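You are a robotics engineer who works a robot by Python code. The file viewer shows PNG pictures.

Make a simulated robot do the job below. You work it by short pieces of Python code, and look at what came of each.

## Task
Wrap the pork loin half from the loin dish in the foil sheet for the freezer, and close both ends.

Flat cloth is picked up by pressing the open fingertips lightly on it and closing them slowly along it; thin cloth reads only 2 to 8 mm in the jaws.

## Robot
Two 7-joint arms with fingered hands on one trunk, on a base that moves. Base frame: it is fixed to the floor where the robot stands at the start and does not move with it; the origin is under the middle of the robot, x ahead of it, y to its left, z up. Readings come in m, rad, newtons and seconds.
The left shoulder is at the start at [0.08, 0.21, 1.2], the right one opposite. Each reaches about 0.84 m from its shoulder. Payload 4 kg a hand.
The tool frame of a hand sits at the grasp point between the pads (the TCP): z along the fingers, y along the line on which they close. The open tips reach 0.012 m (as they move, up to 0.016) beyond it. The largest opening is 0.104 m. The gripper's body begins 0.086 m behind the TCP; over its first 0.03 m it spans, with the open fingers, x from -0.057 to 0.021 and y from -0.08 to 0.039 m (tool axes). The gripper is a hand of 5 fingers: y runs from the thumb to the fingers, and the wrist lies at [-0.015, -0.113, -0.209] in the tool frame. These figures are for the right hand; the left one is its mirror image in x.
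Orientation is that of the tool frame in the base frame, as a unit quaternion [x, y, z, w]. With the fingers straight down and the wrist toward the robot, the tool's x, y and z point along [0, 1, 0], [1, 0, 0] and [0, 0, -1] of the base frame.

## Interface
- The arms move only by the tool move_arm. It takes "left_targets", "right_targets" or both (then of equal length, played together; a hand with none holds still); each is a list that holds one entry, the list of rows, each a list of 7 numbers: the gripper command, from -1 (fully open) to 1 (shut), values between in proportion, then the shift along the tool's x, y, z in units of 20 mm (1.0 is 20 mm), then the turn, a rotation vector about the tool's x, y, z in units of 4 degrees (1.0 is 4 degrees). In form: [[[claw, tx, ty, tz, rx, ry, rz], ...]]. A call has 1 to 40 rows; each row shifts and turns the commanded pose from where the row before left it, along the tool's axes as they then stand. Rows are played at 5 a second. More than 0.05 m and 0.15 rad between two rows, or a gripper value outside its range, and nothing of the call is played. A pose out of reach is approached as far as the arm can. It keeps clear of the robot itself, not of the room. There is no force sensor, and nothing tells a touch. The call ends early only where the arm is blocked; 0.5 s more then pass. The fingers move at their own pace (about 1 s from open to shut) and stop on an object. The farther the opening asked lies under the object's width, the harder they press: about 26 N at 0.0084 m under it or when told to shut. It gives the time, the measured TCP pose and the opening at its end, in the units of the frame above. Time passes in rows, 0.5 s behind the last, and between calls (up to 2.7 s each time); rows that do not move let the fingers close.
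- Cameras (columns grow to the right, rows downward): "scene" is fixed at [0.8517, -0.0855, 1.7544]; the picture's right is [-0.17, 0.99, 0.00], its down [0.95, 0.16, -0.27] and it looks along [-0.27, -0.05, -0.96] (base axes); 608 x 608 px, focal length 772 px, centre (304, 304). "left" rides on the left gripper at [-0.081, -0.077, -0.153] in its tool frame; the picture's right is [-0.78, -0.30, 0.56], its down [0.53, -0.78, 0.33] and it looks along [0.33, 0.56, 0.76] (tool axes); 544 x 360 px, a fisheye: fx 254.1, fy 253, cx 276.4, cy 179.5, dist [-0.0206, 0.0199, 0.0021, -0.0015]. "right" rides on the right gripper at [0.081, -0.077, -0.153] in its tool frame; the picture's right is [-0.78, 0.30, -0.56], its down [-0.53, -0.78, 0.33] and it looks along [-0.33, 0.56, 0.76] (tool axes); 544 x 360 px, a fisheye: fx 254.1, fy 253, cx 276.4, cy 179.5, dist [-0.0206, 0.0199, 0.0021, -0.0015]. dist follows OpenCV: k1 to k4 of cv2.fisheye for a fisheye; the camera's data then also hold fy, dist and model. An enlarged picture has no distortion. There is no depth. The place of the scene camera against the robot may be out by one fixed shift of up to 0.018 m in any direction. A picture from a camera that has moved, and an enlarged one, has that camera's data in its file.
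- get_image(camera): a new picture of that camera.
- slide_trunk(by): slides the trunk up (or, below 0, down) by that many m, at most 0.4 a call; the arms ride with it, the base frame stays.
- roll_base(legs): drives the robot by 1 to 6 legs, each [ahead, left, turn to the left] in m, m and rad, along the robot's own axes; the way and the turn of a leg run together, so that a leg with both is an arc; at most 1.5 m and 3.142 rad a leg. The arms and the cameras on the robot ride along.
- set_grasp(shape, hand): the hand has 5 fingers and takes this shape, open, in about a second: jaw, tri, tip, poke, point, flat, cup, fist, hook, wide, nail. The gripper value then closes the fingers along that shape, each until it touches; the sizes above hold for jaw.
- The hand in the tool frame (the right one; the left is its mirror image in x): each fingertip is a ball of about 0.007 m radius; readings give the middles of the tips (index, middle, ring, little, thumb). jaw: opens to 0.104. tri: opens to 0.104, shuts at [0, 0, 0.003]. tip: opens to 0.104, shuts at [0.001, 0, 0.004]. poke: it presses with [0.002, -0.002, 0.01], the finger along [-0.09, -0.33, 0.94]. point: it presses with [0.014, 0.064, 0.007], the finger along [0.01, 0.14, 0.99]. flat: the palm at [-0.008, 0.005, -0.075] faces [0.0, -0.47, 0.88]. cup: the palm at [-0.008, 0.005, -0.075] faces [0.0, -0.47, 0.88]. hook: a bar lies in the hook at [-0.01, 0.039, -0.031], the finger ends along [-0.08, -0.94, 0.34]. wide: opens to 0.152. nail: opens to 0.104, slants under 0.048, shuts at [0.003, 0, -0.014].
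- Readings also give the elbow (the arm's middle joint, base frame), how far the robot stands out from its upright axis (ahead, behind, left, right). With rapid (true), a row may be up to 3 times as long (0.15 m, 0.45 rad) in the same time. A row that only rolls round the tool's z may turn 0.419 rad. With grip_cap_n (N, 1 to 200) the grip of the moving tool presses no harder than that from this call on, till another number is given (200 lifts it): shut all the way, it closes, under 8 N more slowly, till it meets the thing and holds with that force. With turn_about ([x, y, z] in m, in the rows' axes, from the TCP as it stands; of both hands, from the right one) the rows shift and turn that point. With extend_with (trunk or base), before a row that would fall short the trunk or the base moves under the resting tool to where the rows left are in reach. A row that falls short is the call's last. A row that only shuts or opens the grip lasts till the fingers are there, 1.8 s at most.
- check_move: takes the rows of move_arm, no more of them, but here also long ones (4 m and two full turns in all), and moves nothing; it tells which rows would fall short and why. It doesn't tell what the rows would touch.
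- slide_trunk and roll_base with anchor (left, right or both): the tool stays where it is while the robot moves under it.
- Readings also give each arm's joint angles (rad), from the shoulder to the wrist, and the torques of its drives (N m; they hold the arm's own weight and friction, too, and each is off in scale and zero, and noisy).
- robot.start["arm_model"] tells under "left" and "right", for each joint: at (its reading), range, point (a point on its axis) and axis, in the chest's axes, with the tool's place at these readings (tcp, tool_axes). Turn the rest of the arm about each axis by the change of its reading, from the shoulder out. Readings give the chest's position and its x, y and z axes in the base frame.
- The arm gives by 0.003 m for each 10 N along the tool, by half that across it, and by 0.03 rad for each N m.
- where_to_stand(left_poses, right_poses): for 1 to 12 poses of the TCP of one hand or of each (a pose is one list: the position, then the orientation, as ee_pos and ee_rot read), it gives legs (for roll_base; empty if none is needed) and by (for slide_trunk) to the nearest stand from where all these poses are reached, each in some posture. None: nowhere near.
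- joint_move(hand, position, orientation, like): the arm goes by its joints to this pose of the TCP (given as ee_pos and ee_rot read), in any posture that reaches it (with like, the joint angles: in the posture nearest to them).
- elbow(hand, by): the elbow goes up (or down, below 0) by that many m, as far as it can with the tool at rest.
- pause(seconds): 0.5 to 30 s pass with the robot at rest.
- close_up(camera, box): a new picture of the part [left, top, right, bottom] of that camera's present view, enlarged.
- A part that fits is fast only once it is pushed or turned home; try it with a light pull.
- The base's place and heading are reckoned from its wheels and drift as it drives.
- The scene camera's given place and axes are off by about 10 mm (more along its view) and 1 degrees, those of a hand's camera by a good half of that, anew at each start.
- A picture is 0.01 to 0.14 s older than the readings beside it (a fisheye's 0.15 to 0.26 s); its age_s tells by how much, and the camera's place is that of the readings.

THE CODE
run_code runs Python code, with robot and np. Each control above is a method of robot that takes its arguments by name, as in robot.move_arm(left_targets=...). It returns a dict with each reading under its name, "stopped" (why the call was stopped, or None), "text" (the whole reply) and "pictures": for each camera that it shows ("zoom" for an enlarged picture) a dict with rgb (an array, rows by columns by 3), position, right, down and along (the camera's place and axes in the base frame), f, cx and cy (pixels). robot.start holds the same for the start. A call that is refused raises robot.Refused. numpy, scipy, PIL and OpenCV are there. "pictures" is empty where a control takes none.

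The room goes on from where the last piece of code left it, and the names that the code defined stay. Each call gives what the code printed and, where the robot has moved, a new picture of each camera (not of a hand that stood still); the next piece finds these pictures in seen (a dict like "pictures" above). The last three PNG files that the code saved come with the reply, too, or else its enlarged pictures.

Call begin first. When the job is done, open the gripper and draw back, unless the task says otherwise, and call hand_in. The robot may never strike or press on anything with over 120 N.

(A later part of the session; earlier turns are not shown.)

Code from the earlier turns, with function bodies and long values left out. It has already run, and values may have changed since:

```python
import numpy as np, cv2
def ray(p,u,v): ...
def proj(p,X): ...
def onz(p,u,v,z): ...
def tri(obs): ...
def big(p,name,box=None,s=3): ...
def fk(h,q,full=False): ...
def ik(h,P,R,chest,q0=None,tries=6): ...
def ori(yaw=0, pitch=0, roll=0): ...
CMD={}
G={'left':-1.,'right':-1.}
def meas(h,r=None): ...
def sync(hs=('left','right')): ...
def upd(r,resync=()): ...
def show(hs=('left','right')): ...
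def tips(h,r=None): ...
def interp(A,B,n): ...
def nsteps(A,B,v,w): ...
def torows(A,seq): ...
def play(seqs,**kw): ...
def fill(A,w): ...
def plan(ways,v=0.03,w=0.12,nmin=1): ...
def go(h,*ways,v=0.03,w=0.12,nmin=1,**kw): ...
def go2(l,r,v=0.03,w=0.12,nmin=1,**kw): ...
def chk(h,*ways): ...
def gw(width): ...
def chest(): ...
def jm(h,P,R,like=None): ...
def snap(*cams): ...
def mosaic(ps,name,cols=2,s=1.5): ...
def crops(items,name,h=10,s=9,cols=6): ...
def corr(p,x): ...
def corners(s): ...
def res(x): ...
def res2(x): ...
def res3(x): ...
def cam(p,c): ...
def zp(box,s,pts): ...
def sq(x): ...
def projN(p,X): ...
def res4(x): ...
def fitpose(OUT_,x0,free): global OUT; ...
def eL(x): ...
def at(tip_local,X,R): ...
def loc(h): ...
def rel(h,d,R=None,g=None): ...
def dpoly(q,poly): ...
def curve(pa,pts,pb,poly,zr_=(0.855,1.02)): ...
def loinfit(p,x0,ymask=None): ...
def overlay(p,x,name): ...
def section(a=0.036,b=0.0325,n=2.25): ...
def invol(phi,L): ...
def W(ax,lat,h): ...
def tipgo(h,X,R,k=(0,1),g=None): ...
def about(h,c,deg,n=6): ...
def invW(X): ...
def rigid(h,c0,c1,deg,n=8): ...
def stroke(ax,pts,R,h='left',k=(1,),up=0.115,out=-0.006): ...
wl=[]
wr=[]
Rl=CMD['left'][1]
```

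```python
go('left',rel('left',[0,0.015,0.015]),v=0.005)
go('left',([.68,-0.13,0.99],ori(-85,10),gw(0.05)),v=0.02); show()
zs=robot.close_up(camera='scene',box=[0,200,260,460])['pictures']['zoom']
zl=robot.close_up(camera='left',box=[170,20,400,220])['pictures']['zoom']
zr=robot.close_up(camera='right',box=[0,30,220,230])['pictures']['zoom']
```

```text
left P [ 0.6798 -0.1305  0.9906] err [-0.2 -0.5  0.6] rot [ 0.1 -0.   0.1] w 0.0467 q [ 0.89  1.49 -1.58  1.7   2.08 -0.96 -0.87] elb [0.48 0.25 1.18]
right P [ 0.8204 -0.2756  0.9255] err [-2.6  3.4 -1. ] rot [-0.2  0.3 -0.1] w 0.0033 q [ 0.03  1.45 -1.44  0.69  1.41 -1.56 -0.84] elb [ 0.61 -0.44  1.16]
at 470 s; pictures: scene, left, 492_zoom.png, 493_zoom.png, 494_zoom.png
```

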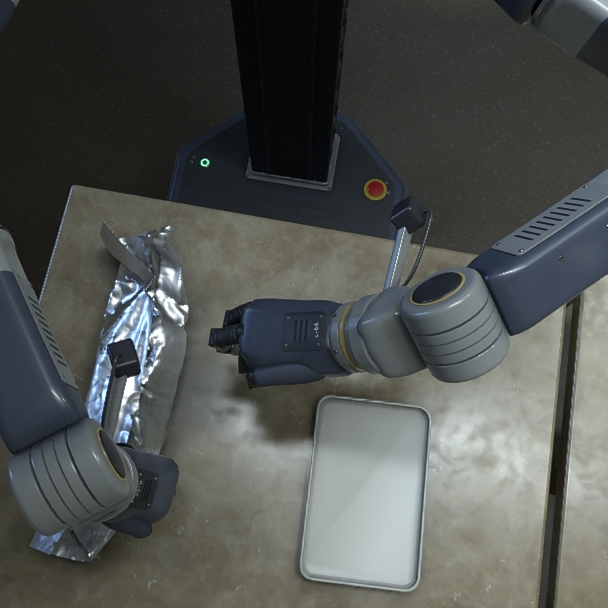

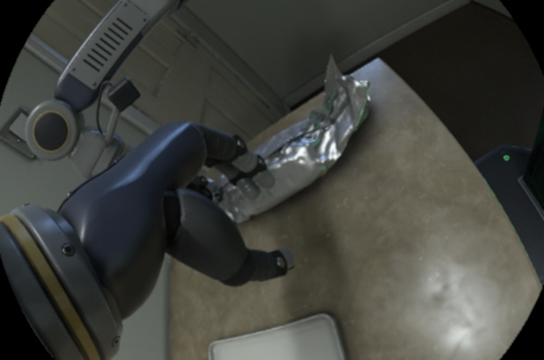

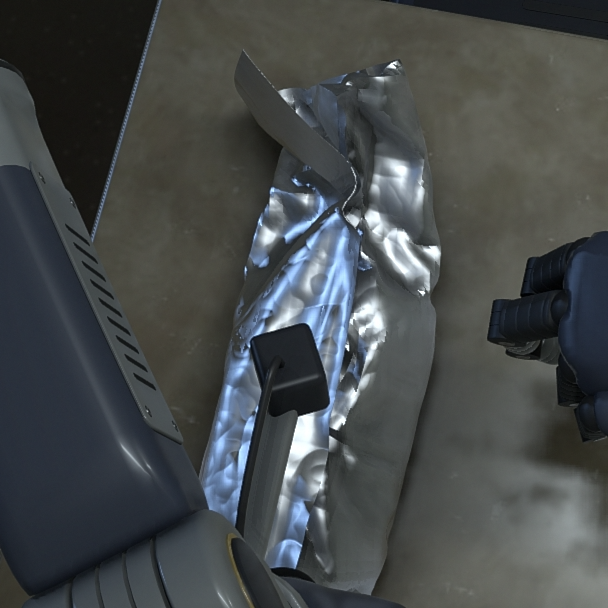

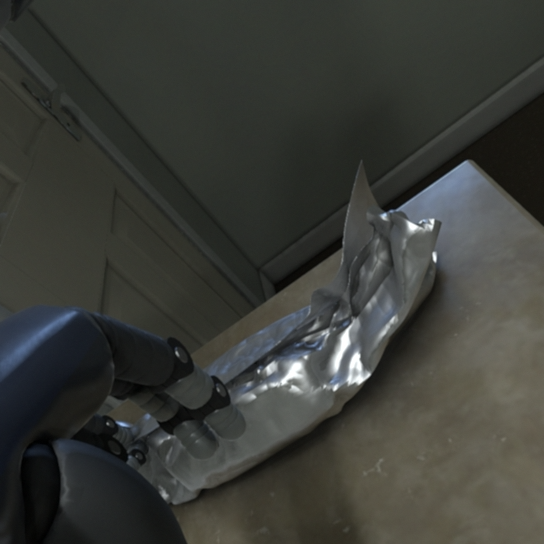

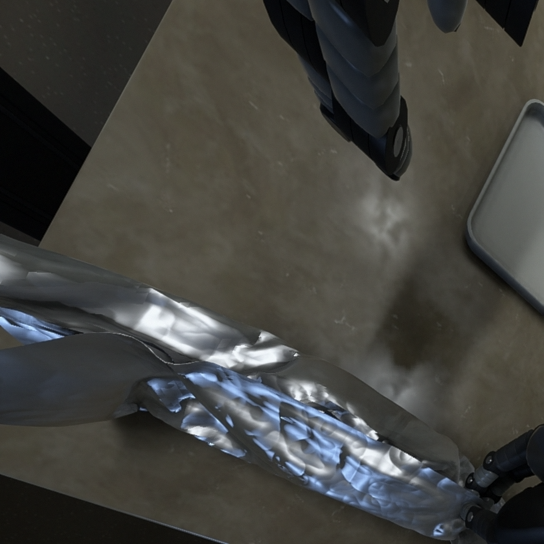

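```python
Rr_=CMD['right'][1]
go('right',(CMD['right'][0]+Rr_[:,1]*0.004+[0,0,0.003],ori(86,-30),gw(0.02)),nmin=5)
z=robot.close_up(camera='right',box=[190,130,350,290])
go('right',rel('right',[0,0.022,0.001],ori(86,-22)),v=0.004)
z=robot.close_up(camera='right',box=[190,130,350,290])
go('right',rel('right',[0,0.012,0.025]),v=0.005)
z=robot.close_up(camera='right',box=[150,110,390,350])
```

```text
at 475 s; pictures: scene, right, 497_zoom.png, 499_zoom.png, 501_zoom.png
```

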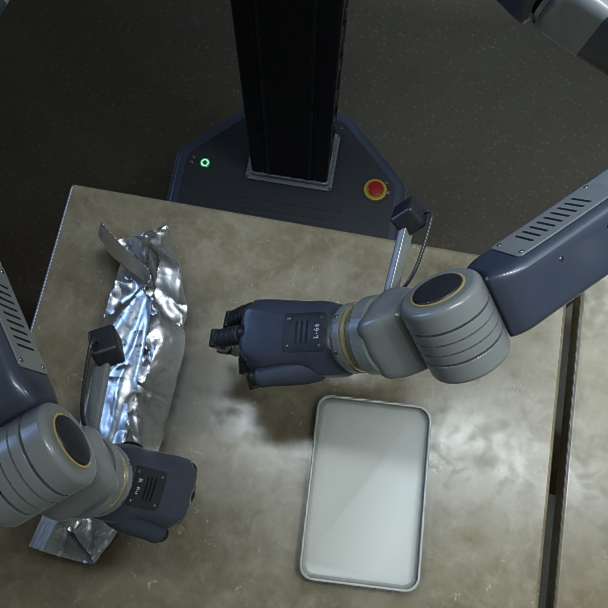

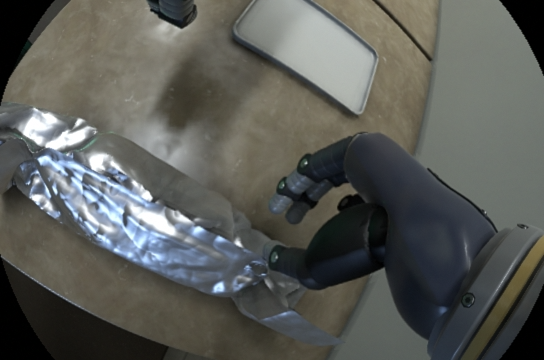

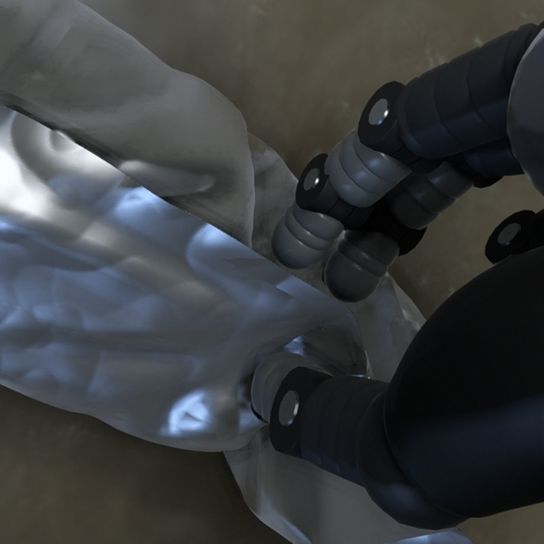

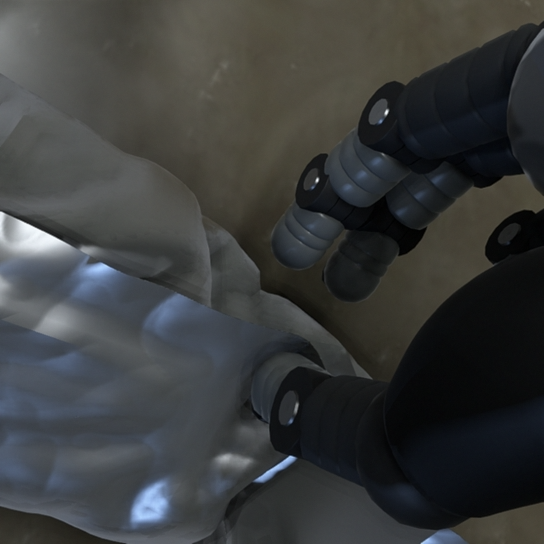

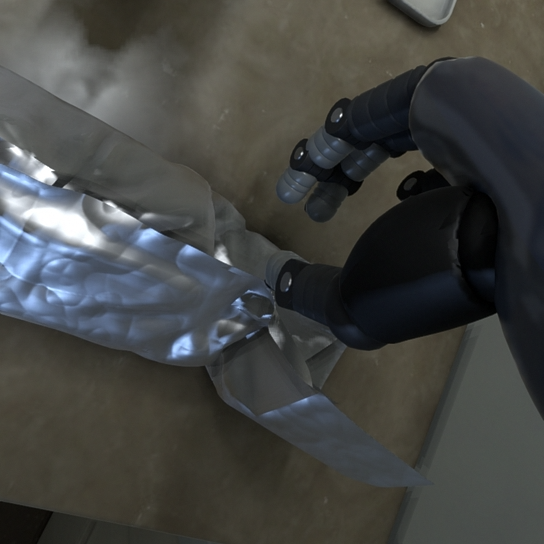

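```python
go('right',rel('right',[0,0,0.06]),v=0.02)
go2([([.78,-0.09,0.95],ori(-68,22),gw(0.05))],[([.80,-0.38,1.03],ori(75,0),gw(0.05))],v=0.025)
go('right',([.80,-0.49,0.96],ori(60,20)),v=0.025); show()
zs=robot.close_up(camera='scene',box=[0,200,390,590])['pictures']['zoom']
zl=robot.close_up(camera='left',box=[230,0,470,190])['pictures']['zoom']
zr=robot.close_up(camera='right',box=[50,0,310,210])['pictures']['zoom']
```

```text
left P [ 0.7807 -0.0912  0.9513] err [ 0.7 -1.2  1.3] rot [ 0.2  0.2 -0.2] w 0.0467 q [ 0.92  1.25 -1.54  1.41  2.09 -0.84 -1.04] elb [0.47 0.24 1.1 ]
right P [ 0.799  -0.4873  0.9588] err [-1.   2.7 -1.2] rot [-0.3  0.1 -0. ] w 0.0488 q [ 1.02  1.03 -1.01  1.19  1.73 -1.34 -1.12] elb [ 0.43 -0.64  1.04]
at 480 s; pictures: scene, right, left, 506_zoom.png, 507_zoom.png, 508_zoom.png
```

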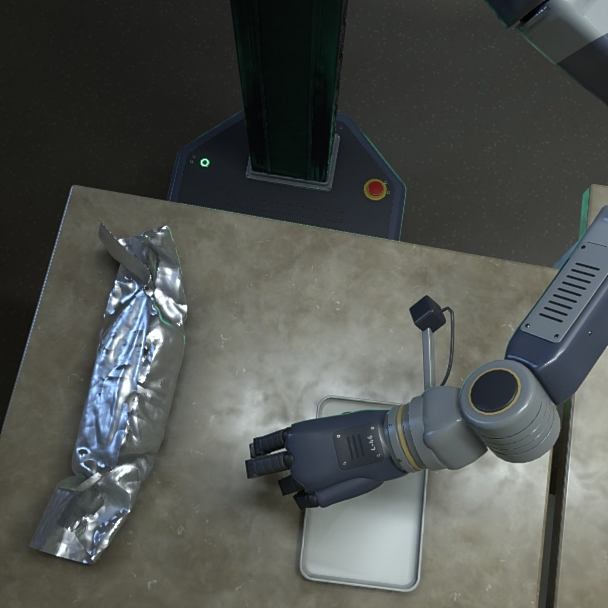

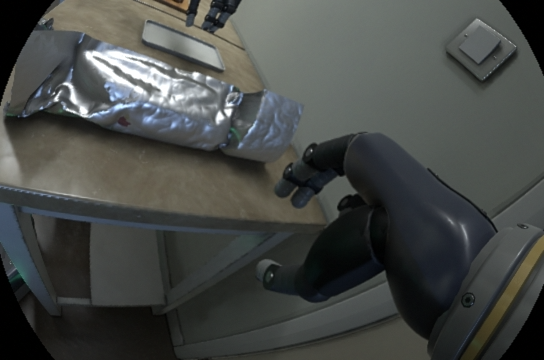

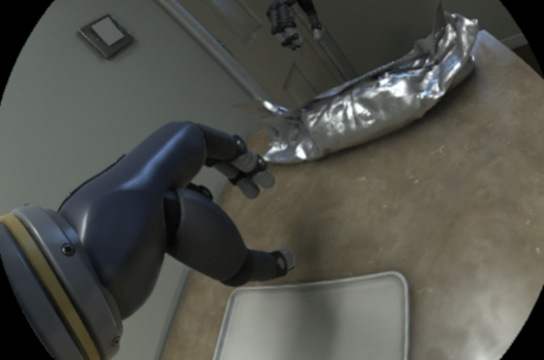

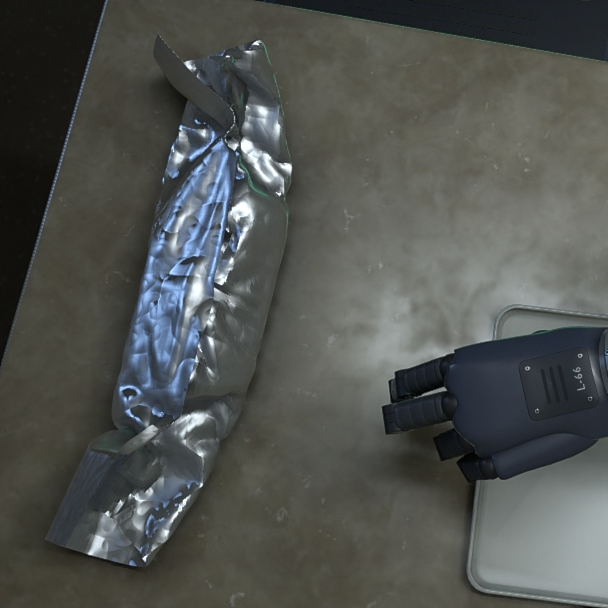

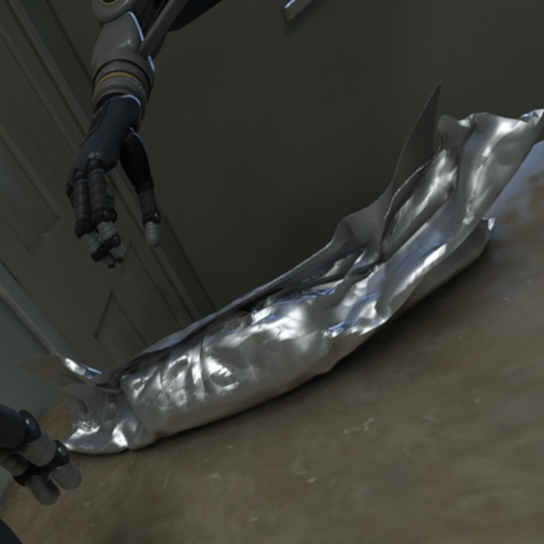

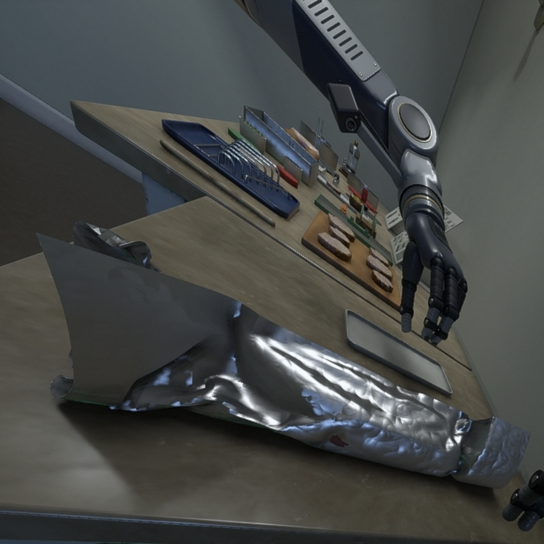

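```python
a,b,c_=cam(zs,'scene'),cam(zl,'left'),cam(zr,'right')
print('right sil',[onz(a,u,v,0.895).round(3) for u,v in [(158,215),(145,270),(130,340),(113,410)]])
print('left sil',[onz(a,u,v,0.885).round(3) for u,v in [(289,215),(278,280),(260,350),(240,415)]])
print('edge',curve(a,[(236,160),(232,190),(220,250),(208,300),(196,360),(180,415)],b,[(345,217),(333,240),(270,283),(200,322),(140,355),(105,372)]))
print('near corner',tri([(a,159,34),(b,440,82),(c_,37,232)]))
print('far corner',tri([(a,46,540),(b,20,367)]),tri([(a,46,540),(c_,531,434)]))
print('red',onz(c_,338,441,0.89))
```

```text
right sil [array([ 0.682, -0.328,  0.895]), array([ 0.723, -0.329,  0.895]), array([ 0.773, -0.328,  0.895]), array([ 0.823, -0.328,  0.895])]
left sil [array([ 0.664, -0.236,  0.885]), array([ 0.713, -0.235,  0.885]), array([ 0.765, -0.237,  0.885]), array([ 0.812, -0.242,  0.885])]
edge [[ 0.642  -0.2708  0.938   0.4754]
 [ 0.6632 -0.2696  0.936   0.6589]
 [ 0.7061 -0.2688  0.936   0.4599]
 [ 0.7413 -0.2696  0.936   0.5273]
 [ 0.7822 -0.2686  0.937   0.1637]
 [ 0.8192 -0.272   0.934   8.1065]]
near corner (array([ 0.5683, -0.3369,  0.9603]), [0.002, 0.0014, 0.0009])
far corner (array([ 0.9115, -0.3246,  0.9696]), [0.0058, 0.0058]) (array([ 0.9028, -0.3215,  0.9829]), [0.0041, 0.0041])
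red [ 0.6954 -0.3365  0.89  ]
at 480 s; pictures: none, as the robot has not moved
```

```python
go('right',([.76,-0.42,1.02],ori(80,5),-1),v=0.03)
r=upd(robot.set_grasp(shape='wide',hand='right')); G['right']=-1; print(loc('right'))
r=go('right',([.728,-0.284,1.0],ori(90,0),-0.55),v=0.02); print(r['right_gripper_width'],loc('right'))
```

```text
[[ 0.0061  0.0824 -0.014 ]
 [-0.0116  0.0818 -0.011 ]
 [-0.028   0.0728 -0.0118]
 [-0.0449  0.0676 -0.028 ]
 [-0.0003 -0.0824 -0.0143]]
0.1178 [[ 0.0061  0.0637  0.    ]
 [-0.011   0.0642  0.    ]
 [-0.0277  0.0674 -0.0039]
 [-0.0426  0.0623 -0.0234]
 [ 0.0001 -0.0648 -0.0017]]
at 484 s; pictures: scene, right
```

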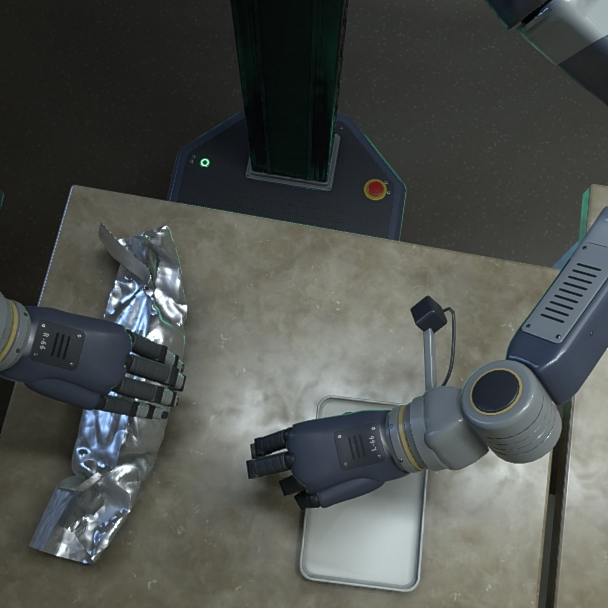

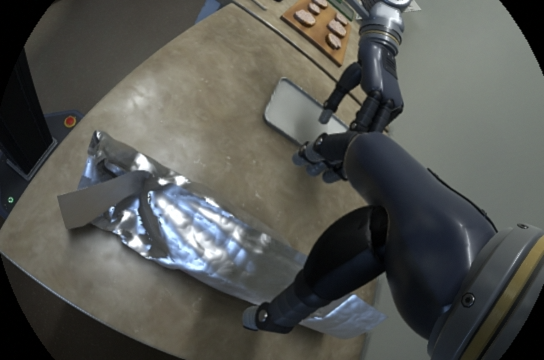

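```python
go('right',([.718,-0.284,0.93],),v=0.02)
go('right',([.718,-0.284,0.886],),v=0.008); print(tips('right')); show(['right'])
z=robot.close_up(camera='left',box=[260,20,440,170])
def gww(w): return float(np.clip(1-2*w/0.152,-1,1))
go('right',([.718,-0.286,0.887],None,gww(0.092)),nmin=4,grip_cap_n=6)
r=go('right',([.718,-0.295,0.888],None,gww(0.066)),nmin=8); print(r['right_gripper_width'],tips('right'))
z=robot.close_up(camera='left',box=[260,20,440,170])
```

```text
[[ 0.7113 -0.2159  0.8846]
 [ 0.7294 -0.2154  0.8838]
 [ 0.7454 -0.2143  0.888 ]
 [ 0.7604 -0.2194  0.9075]
 [ 0.7166 -0.348   0.8873]]
right P [ 0.7173 -0.2816  0.8848] err [-0.7  2.4 -1.2] rot [-0.5  0.2 -0.3] w 0.116 q [ 0.66  1.06 -1.35  1.42  1.54 -1.3  -0.94] elb [ 0.51 -0.59  1.05]
0.0923 [[ 0.7103 -0.245   0.8809]
 [ 0.7273 -0.2427  0.8815]
 [ 0.7437 -0.2457  0.8858]
 [ 0.7593 -0.2448  0.9008]
 [ 0.7151 -0.3383  0.8816]]
at 492 s; pictures: scene, right, 516_zoom.png, 519_zoom.png
```

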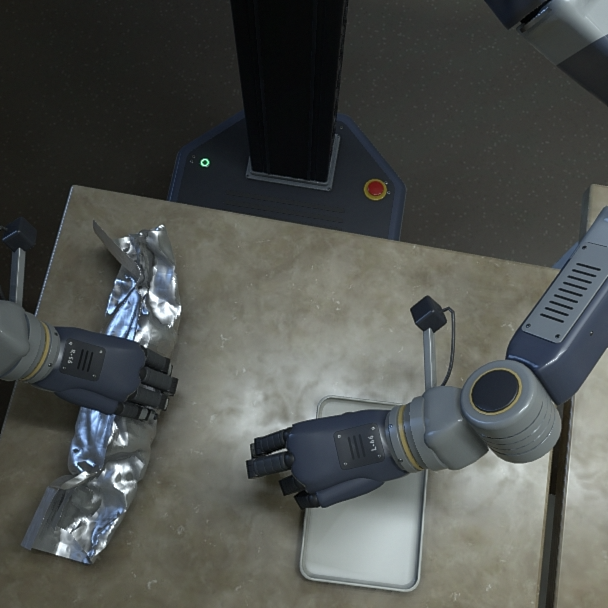

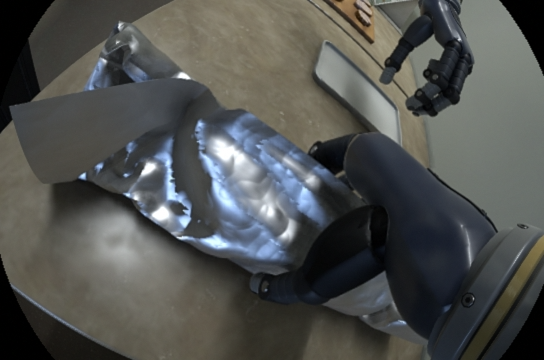

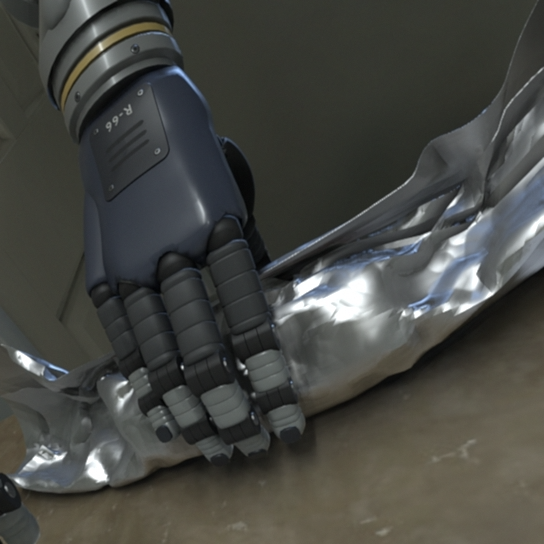

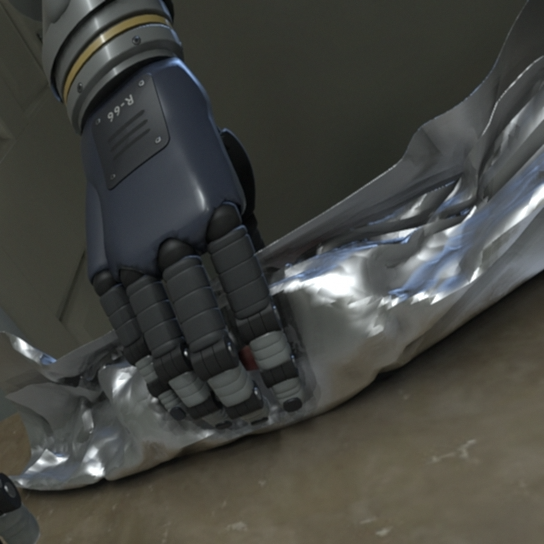

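```python
for i in range(2):
    r=go('right',(None,None,gww(0.066)),nmin=4); print(r['right_gripper_width'],tips('right')[:,1],tips('right')[:,2])
z=robot.close_up(camera='left',box=[260,20,440,170])
z=robot.close_up(camera='left',box=[350,40,430,120])
```

```text
0.0663 [-0.2531 -0.2525 -0.2524 -0.2518 -0.3363] [0.8814 0.8818 0.885  0.8968 0.8825]
0.0661 [-0.2531 -0.2525 -0.2523 -0.2517 -0.3363] [0.8815 0.8819 0.8851 0.8969 0.8824]
at 496 s; pictures: scene, 523_zoom.png, 524_zoom.png
```

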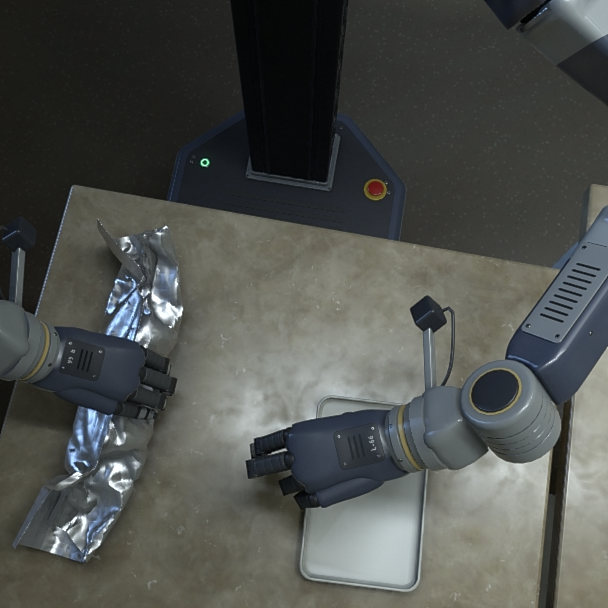

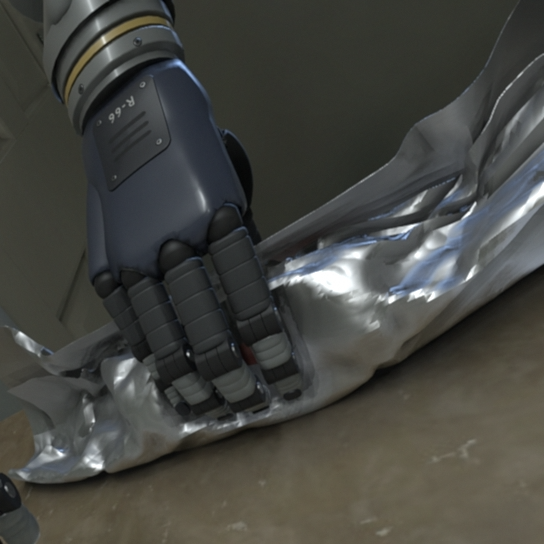

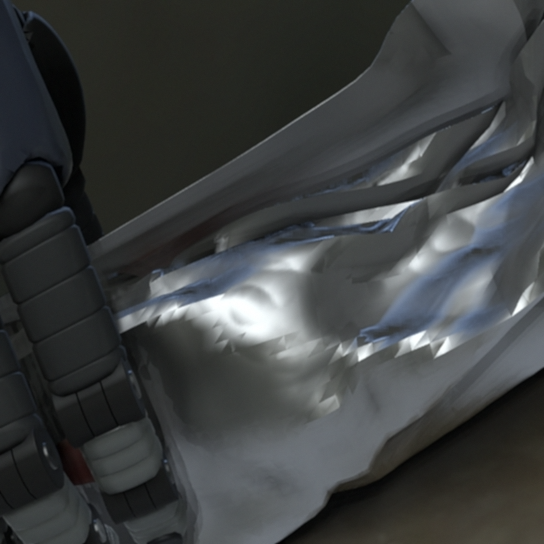

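```python
r=go('right',(None,None,gww(0.0705)),nmin=4); print(r['right_gripper_width'],tips('right')[:,1])
r=go('right',rel('right',[0,0,0.022]),v=0.003); print(r['right_gripper_width'],tips('right')[:,1],r['right_joint torques'])
z=robot.close_up(camera='left',box=[260,20,440,170])
z=robot.close_up(camera='left',box=[350,40,430,120])
```

```text
0.0738 [-0.2503 -0.2507 -0.2502 -0.2516 -0.3364]
0.0716 [-0.2501 -0.2505 -0.25   -0.2514 -0.3359] [0.05, 12.02, 5.35, 0.8, 0.64, 0.35, 0.08]
at 499 s; pictures: scene, right, 528_zoom.png, 529_zoom.png
```

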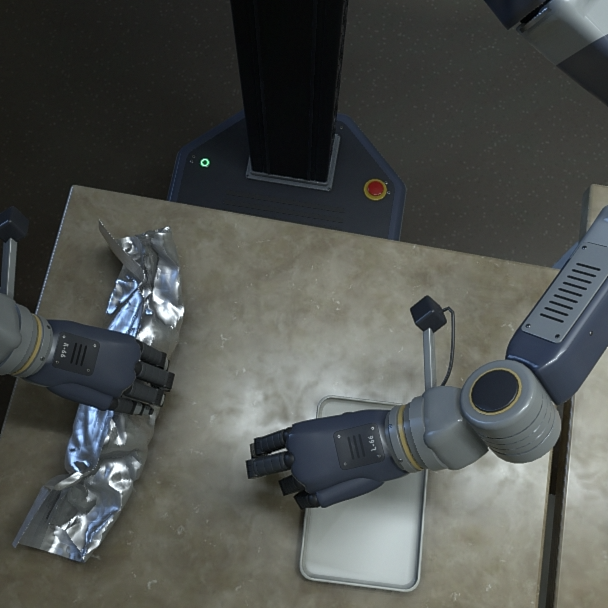

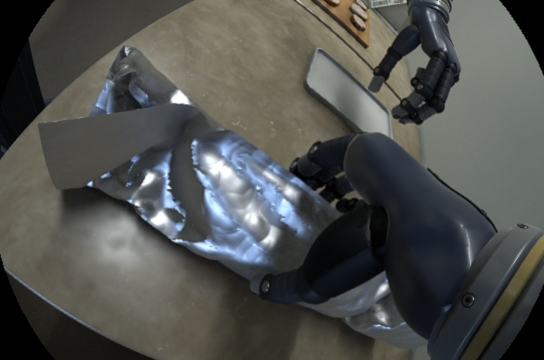

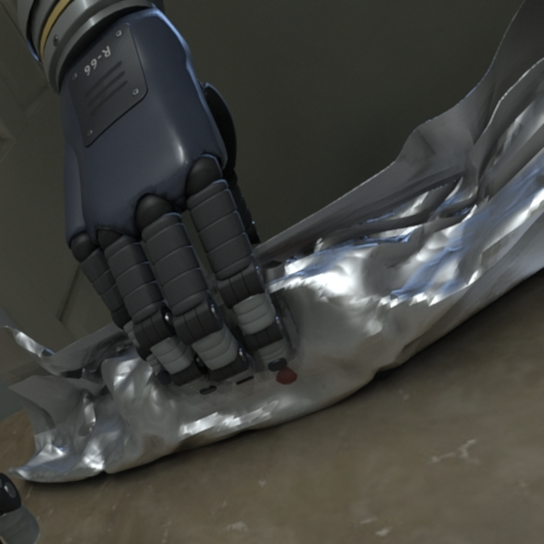

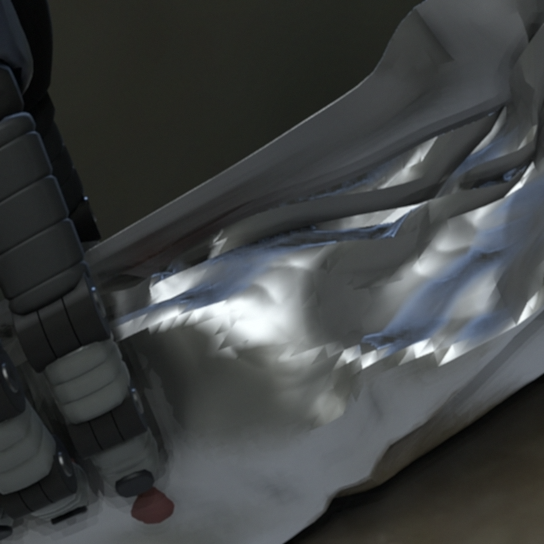

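```python
go('right',([.718,-0.285,0.912],None,gww(0.112)),nmin=5,grip_cap_n=9)
go('right',([.676,-0.285,0.914],ori(90,-4)),v=0.01)
r=go('right',([.676,-0.296,0.914],None,gww(0.064)),nmin=10); r=go('right',(None,),nmin=3)
print(r['right_gripper_width'],tips('right'))
z=robot.close_up(camera='left',box=[280,10,460,160])
go('right',([.676,-0.287,0.916],None,gww(0.105)),nmin=5)
go('right',([.68,-0.287,1.0],),v=0.015)
z=robot.close_up(camera='left',box=[280,10,460,160])
z=robot.close_up(camera='left',box=[330,50,410,130])
```

```text
0.0645 [[ 0.6682 -0.2548  0.9066]
 [ 0.6857 -0.2544  0.9055]
 [ 0.7016 -0.2541  0.9097]
 [ 0.7172 -0.251   0.9212]
 [ 0.674  -0.3321  0.9116]]
at 509 s; pictures: scene, right, 535_zoom.png, 538_zoom.png, 539_zoom.png
```

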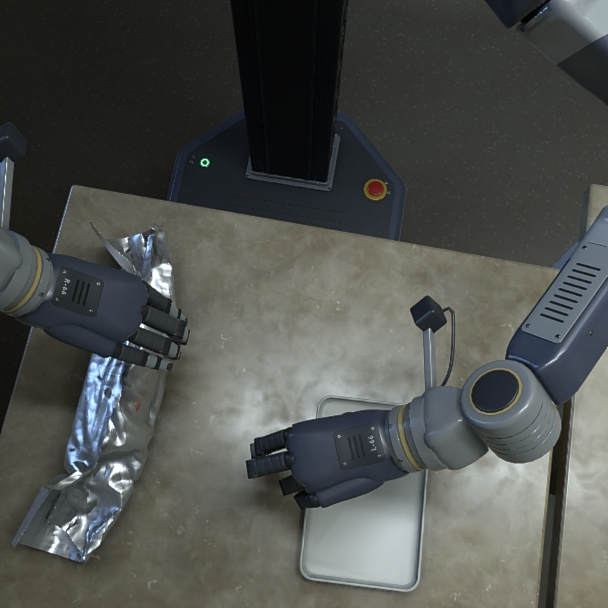

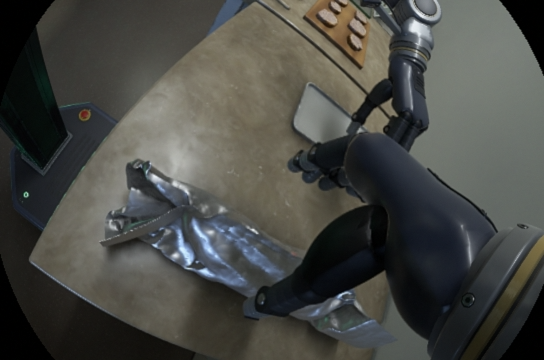

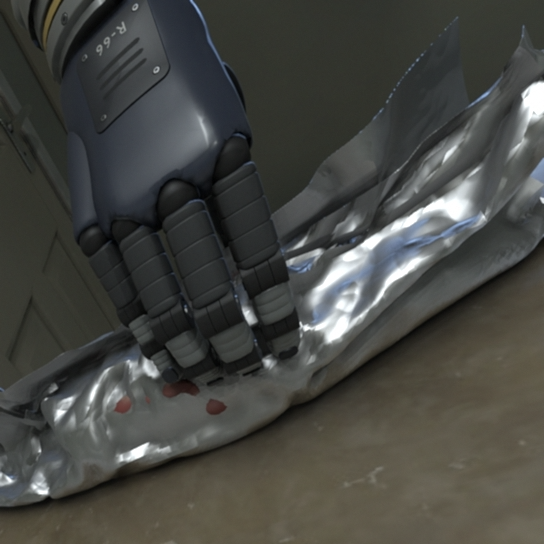

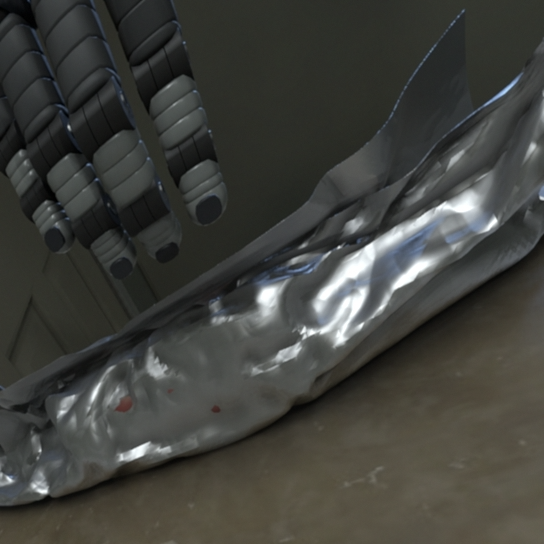

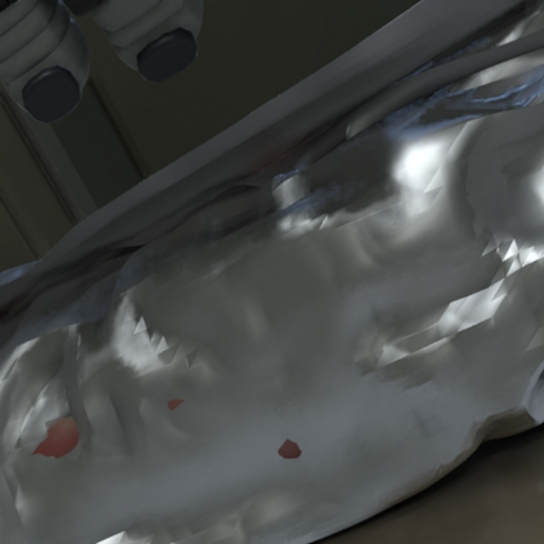

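```python
go('right',([.66,-0.42,1.02],ori(80,0)),v=0.03)
r=upd(robot.set_grasp(shape='flat',hand='right')); G['right']=-1
go2([([.66,-0.10,0.95],ori(-80,15))],[([.64,-0.50,0.93],ori(80,5))],v=0.03); show()
zs=robot.close_up(camera='scene',box=[60,190,220,350])['pictures']['zoom']
zl=robot.close_up(camera='left',box=[250,10,410,170])['pictures']['zoom']
zr=robot.close_up(camera='right',box=[130,10,290,170])['pictures']['zoom']
```

```text
left P [ 0.6598 -0.1022  0.9508] err [-0.2 -2.2  0.8] rot [ 0.  -0.  -0.4] w 0.0467 q [ 1.09  1.34 -1.67  1.78  2.04 -0.89 -0.98] elb [0.43 0.27 1.13]
right P [ 0.6388 -0.4969  0.93  ] err [-1.2  3.1  0. ] rot [-0.4  0.4 -0.2] w 0.0001 q [ 1.36  0.99 -1.24  1.62  1.68 -1.64 -1.19] elb [ 0.35 -0.66  1.03]
at 513 s; pictures: scene, right, left, 544_zoom.png, 545_zoom.png, 546_zoom.png
```

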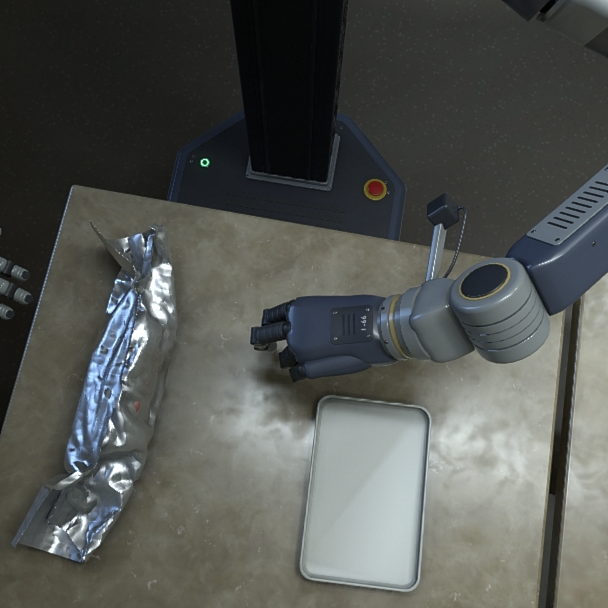

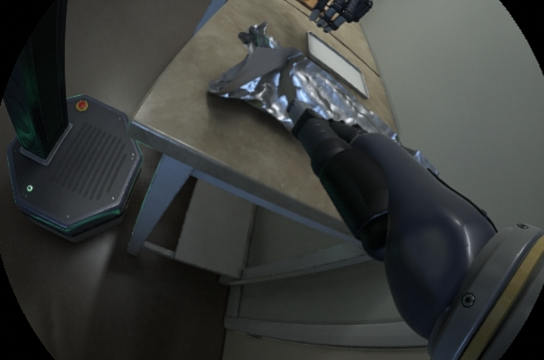

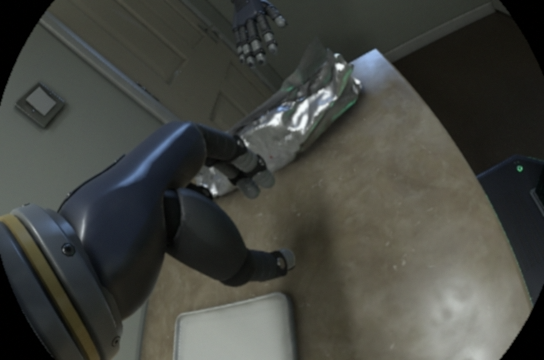

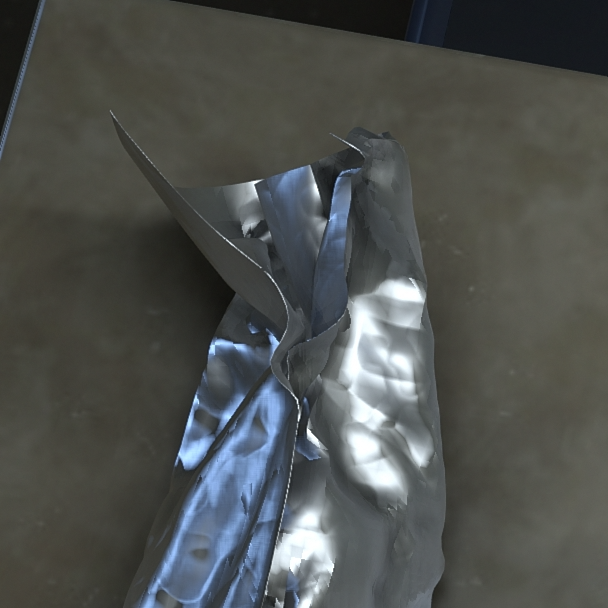

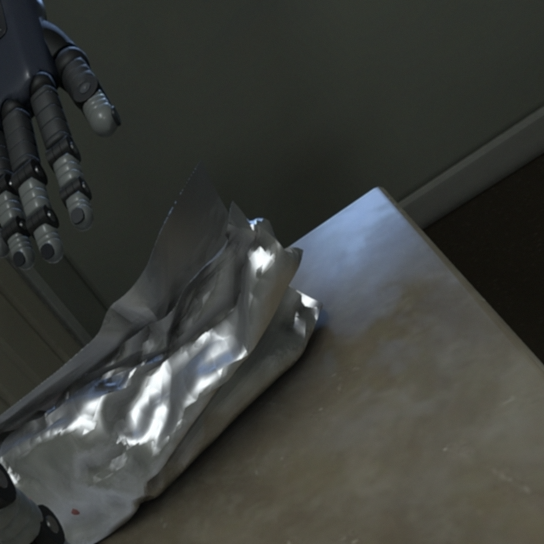

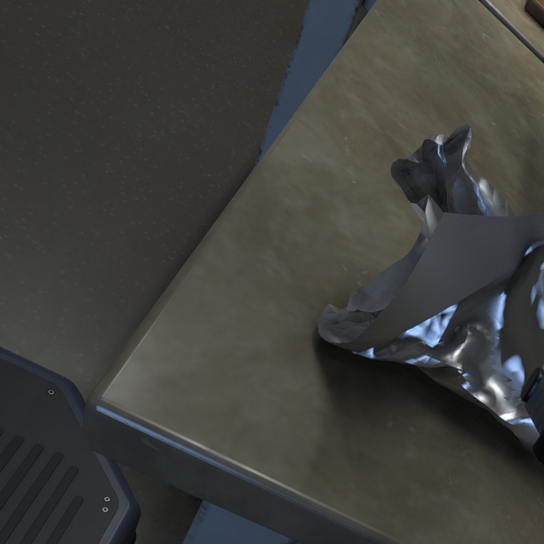

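```python
a,b,c_=cam(zs,'scene'),cam(zl,'left'),cam(zr,'right')
print('2nd corner',tri([(a,111,111),(b,199,166)]), proj(c_,tri([(a,111,111),(b,199,166)])[0]))
print('bundle tip',tri([(a,331,134),(b,233,202)]))
print('bundle top',tri([(a,365,140),(b,257,220)]),tri([(a,395,138),(b,300,250)]))
print('base right',tri([(a,180,188),(c_,320,335)]))
print('neck',tri([(a,298,400),(b,108,308)]))
print('left base',[onz(b,u,v,0.865).round(3) for u,v in [(318,320),(295,360),(220,430),(145,500)]])
```

```text
2nd corner (array([ 0.5684, -0.3524,  0.9567]), [0.0039, 0.0039]) [434.1986 213.8344]
bundle tip (array([ 0.5633, -0.2888,  0.9568]), [0.002, 0.002])
bundle top (array([ 0.5592, -0.2815,  0.9469]), [0.0012, 0.0012]) (array([ 0.55  , -0.2781,  0.9258]), [0.0013, 0.0013])
base right (array([ 0.5575, -0.352 ,  0.8808]), [0.0028, 0.0028])
neck (array([ 0.6364, -0.2844,  0.9523]), [0.0033, 0.0033])
left base [array([ 0.557, -0.316,  0.865]), array([ 0.576, -0.295,  0.865]), array([ 0.624, -0.276,  0.865]), array([ 0.675, -0.255,  0.865])]
at 513 s; pictures: none, as the robot has not moved
```

```python
r=upd(robot.set_grasp(shape='flat',hand='left')); G['left']=-1
Rl=ori(-88,-5,-8)
go('left',tipgo('left',[.578,-0.225,0.965],Rl,k=(1,)),v=0.025)
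go('left',*[tipgo('left',p,Rl,k=(1,)) for p in [(.578,-0.262,0.948),(.578,-0.288,0.940),(.578,-0.306,0.915),(.578,-0.316,0.89),(.578,-0.318,0.8695)]],v=0.007)
print(tips('left'))
z=robot.close_up(camera='right',box=[170,0,350,160])
go('left',tipgo('left',[.578,-0.312,0.895],Rl,k=(1,)),tipgo('left',[.578,-0.26,0.95],Rl,k=(1,)),tipgo('left',[.59,-0.17,0.97],Rl,k=(1,)),v=0.012)
z=robot.close_up(camera='right',box=[170,0,350,160])
zs=robot.close_up(camera='scene',box=[40,190,240,390])
```

```text
[[ 0.5542 -0.312   0.8798]
 [ 0.5765 -0.3206  0.8705]
 [ 0.5988 -0.3107  0.8742]
 [ 0.6215 -0.2882  0.8845]
 [ 0.5274 -0.2752  0.9105]]
at 526 s; pictures: scene, left, 551_zoom.png, 553_zoom.png, 554_zoom.png
```

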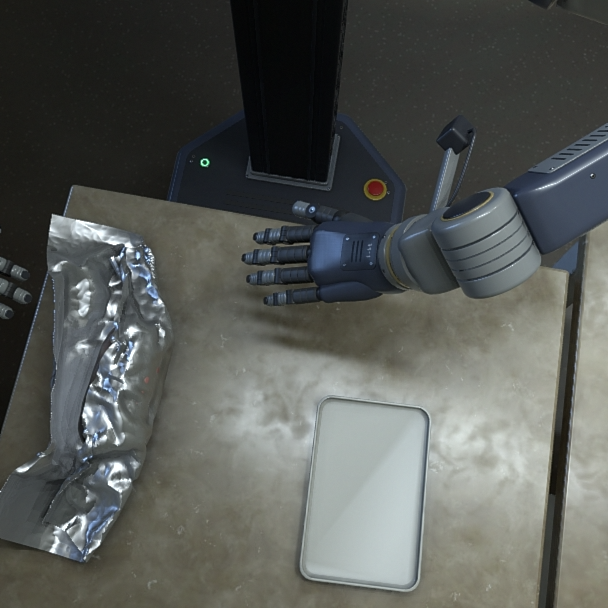

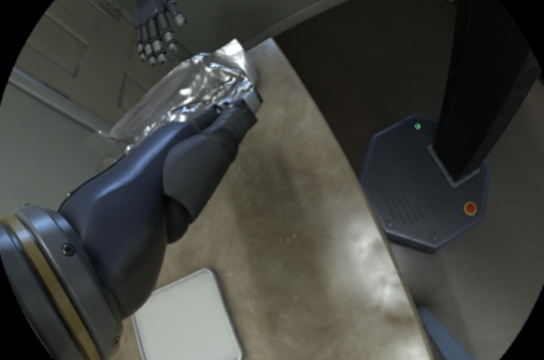

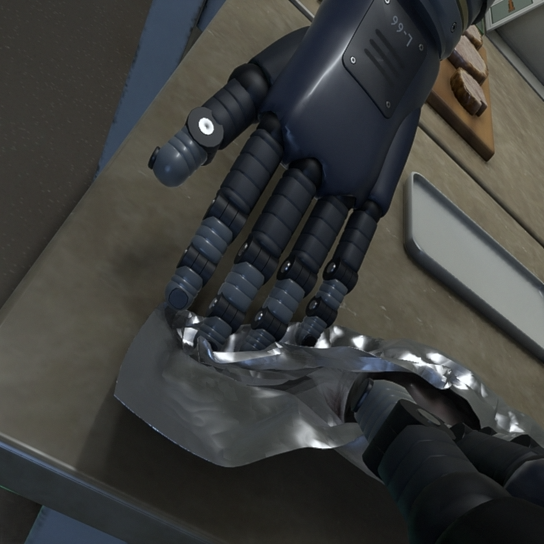

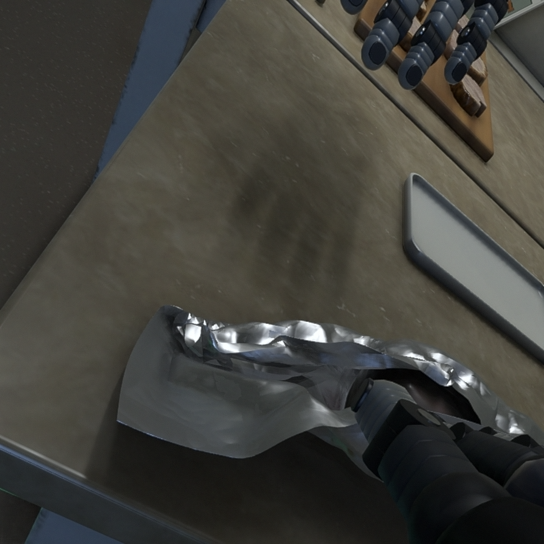

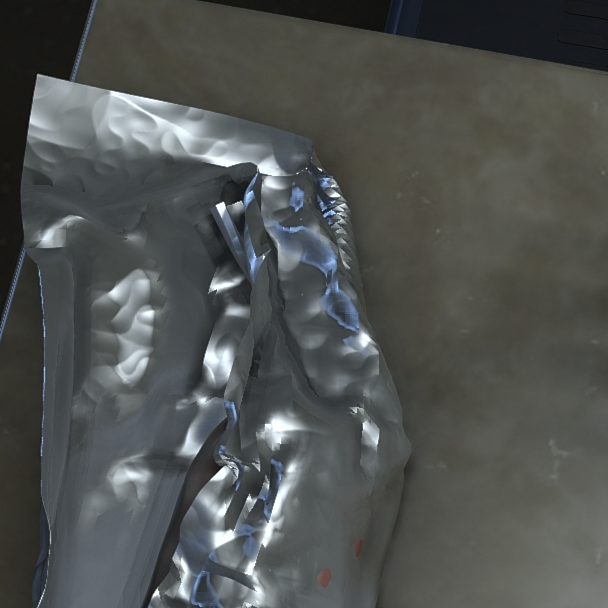

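```python
go2([([.76,-0.10,0.99],ori(-72,5))],[([.76,-0.56,0.92],ori(62,10))],v=0.03); show()
zs=robot.close_up(camera='scene',box=[0,200,390,590])['pictures']['zoom']
zl=robot.close_up(camera='left',box=[230,0,470,170])['pictures']['zoom']
zr=robot.close_up(camera='right',box=[60,0,280,160])['pictures']['zoom']
```

```text
left P [ 0.7587 -0.1009  0.9908] err [-1.3 -0.9  0.8] rot [-0.1 -0.  -0.1] w 0.0 q [ 0.79  1.57 -1.61  1.47  2.05 -0.95 -0.76] elb [0.51 0.23 1.2 ]
right P [ 0.7591 -0.5582  0.9186] err [-0.9  1.8 -1.4] rot [-0.3  0.1  0. ] w 0.0001 q [ 1.14  1.07 -1.1   1.14  1.68 -1.45 -1.24] elb [ 0.41 -0.66  1.05]
at 528 s; pictures: scene, right, left, 557_zoom.png, 558_zoom.png, 559_zoom.png
```

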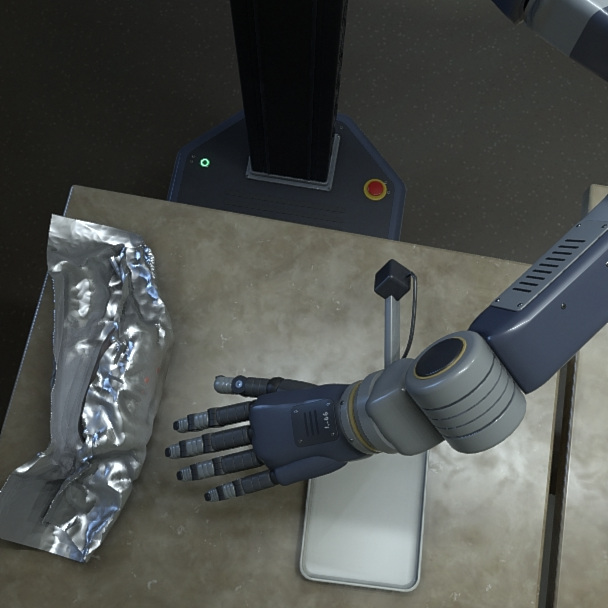

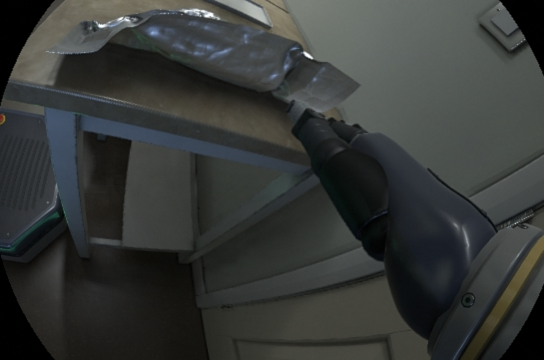

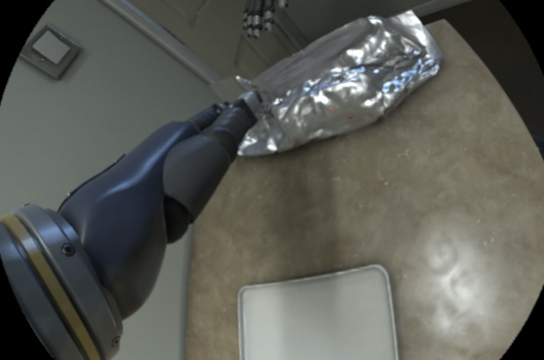

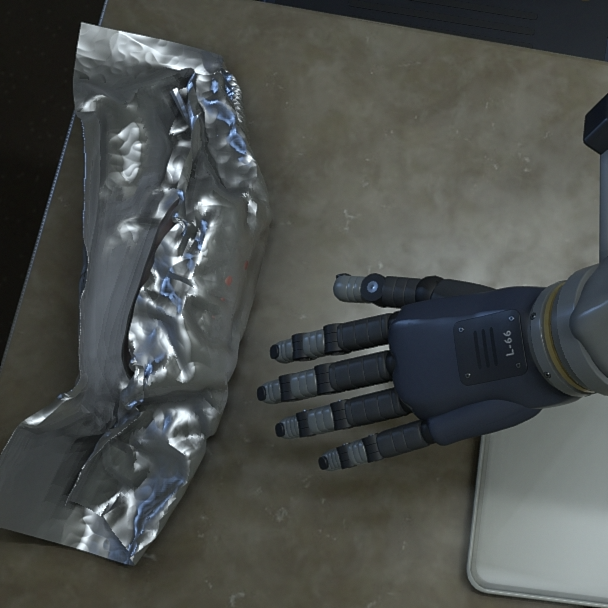

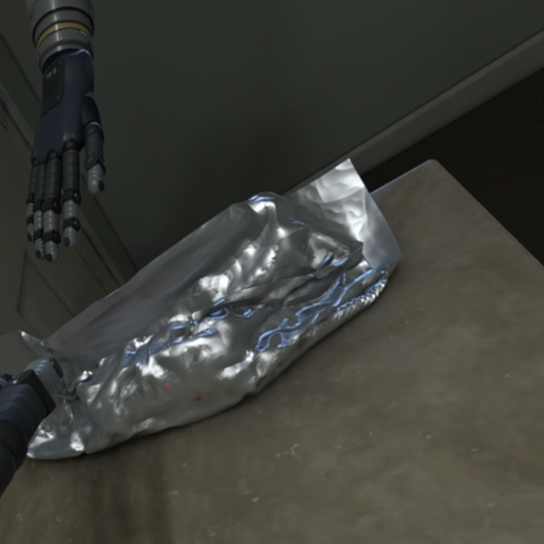

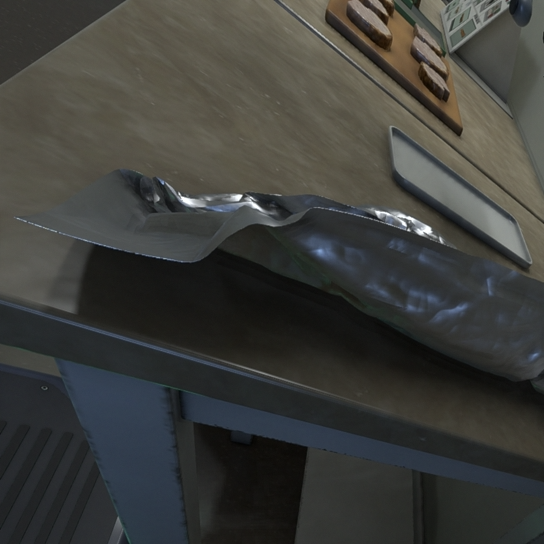

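```python
a,b,c_=cam(zs,'scene'),cam(zl,'left'),cam(zr,'right')
print('corner',tri([(a,80,23),(b,350,158),(c_,15,218)]))
print(curve(a,[(77,65),(75,105),(85,140),(86,200),(84,260),(80,330),(78,385),(25,420)],b,[(350,158),(283,195),(260,193),(235,203),(120,287),(45,340),(20,332)]))
Rv=cam(seen['right'],'right'); Lv=cam(seen['left'],'left')
print('far corner',tri([(Rv,361,84),(Lv,208,85)]),'kink',tri([(Rv,305,53),(a,25,420),(Lv,236,76)]))
print('base r',[onz(Rv,u,v,0.868).round(3) for u,v in [(110,45),(150,52),(190,68),(240,88),(275,92),(310,110)]])
print('left sil',[onz(a,u,v,0.872).round(3) for u,v in [(222,58),(250,145),(271,215),(255,290),(235,370),(213,440),(130,565)]])
```

```text
corner (array([ 0.5489, -0.4164,  0.8986]), [0.0032, 0.002, 0.0019])
[[ 0.5805 -0.4117  0.902   0.0999]
 [ 0.6175 -0.3963  0.926   0.096 ]
 [ 0.6453 -0.3774  0.941   0.4253]
 [ 0.688  -0.3649  0.945   0.441 ]
 [ 0.7294 -0.3549  0.949   0.135 ]
 [ 0.7761 -0.3448  0.953   0.2518]
 [ 0.8113 -0.3365  0.956   0.2302]
 [ 0.8386 -0.3724  0.935   0.2444]]
far corner (array([ 0.9049, -0.3742,  0.9748]), [0.0002, 0.0002]) kink (array([ 0.8332, -0.3526,  0.9656]), [0.0153, 0.0097, 0.0084])
base r [array([ 0.6  , -0.339,  0.868]), array([ 0.651, -0.332,  0.868]), array([ 0.707, -0.34 ,  0.868]), array([ 0.781, -0.346,  0.868]), array([ 0.847, -0.323,  0.868]), array([ 0.922, -0.33 ,  0.868])]
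left sil [array([ 0.548, -0.314,  0.872]), array([ 0.613, -0.279,  0.872]), array([ 0.664, -0.252,  0.872]), array([ 0.721, -0.252,  0.872]), array([ 0.781, -0.255,  0.872]), array([ 0.831, -0.26 ,  0.872]), array([ 0.923, -0.299,  0.872])]
at 528 s; pictures: none, as the robot has not moved
```

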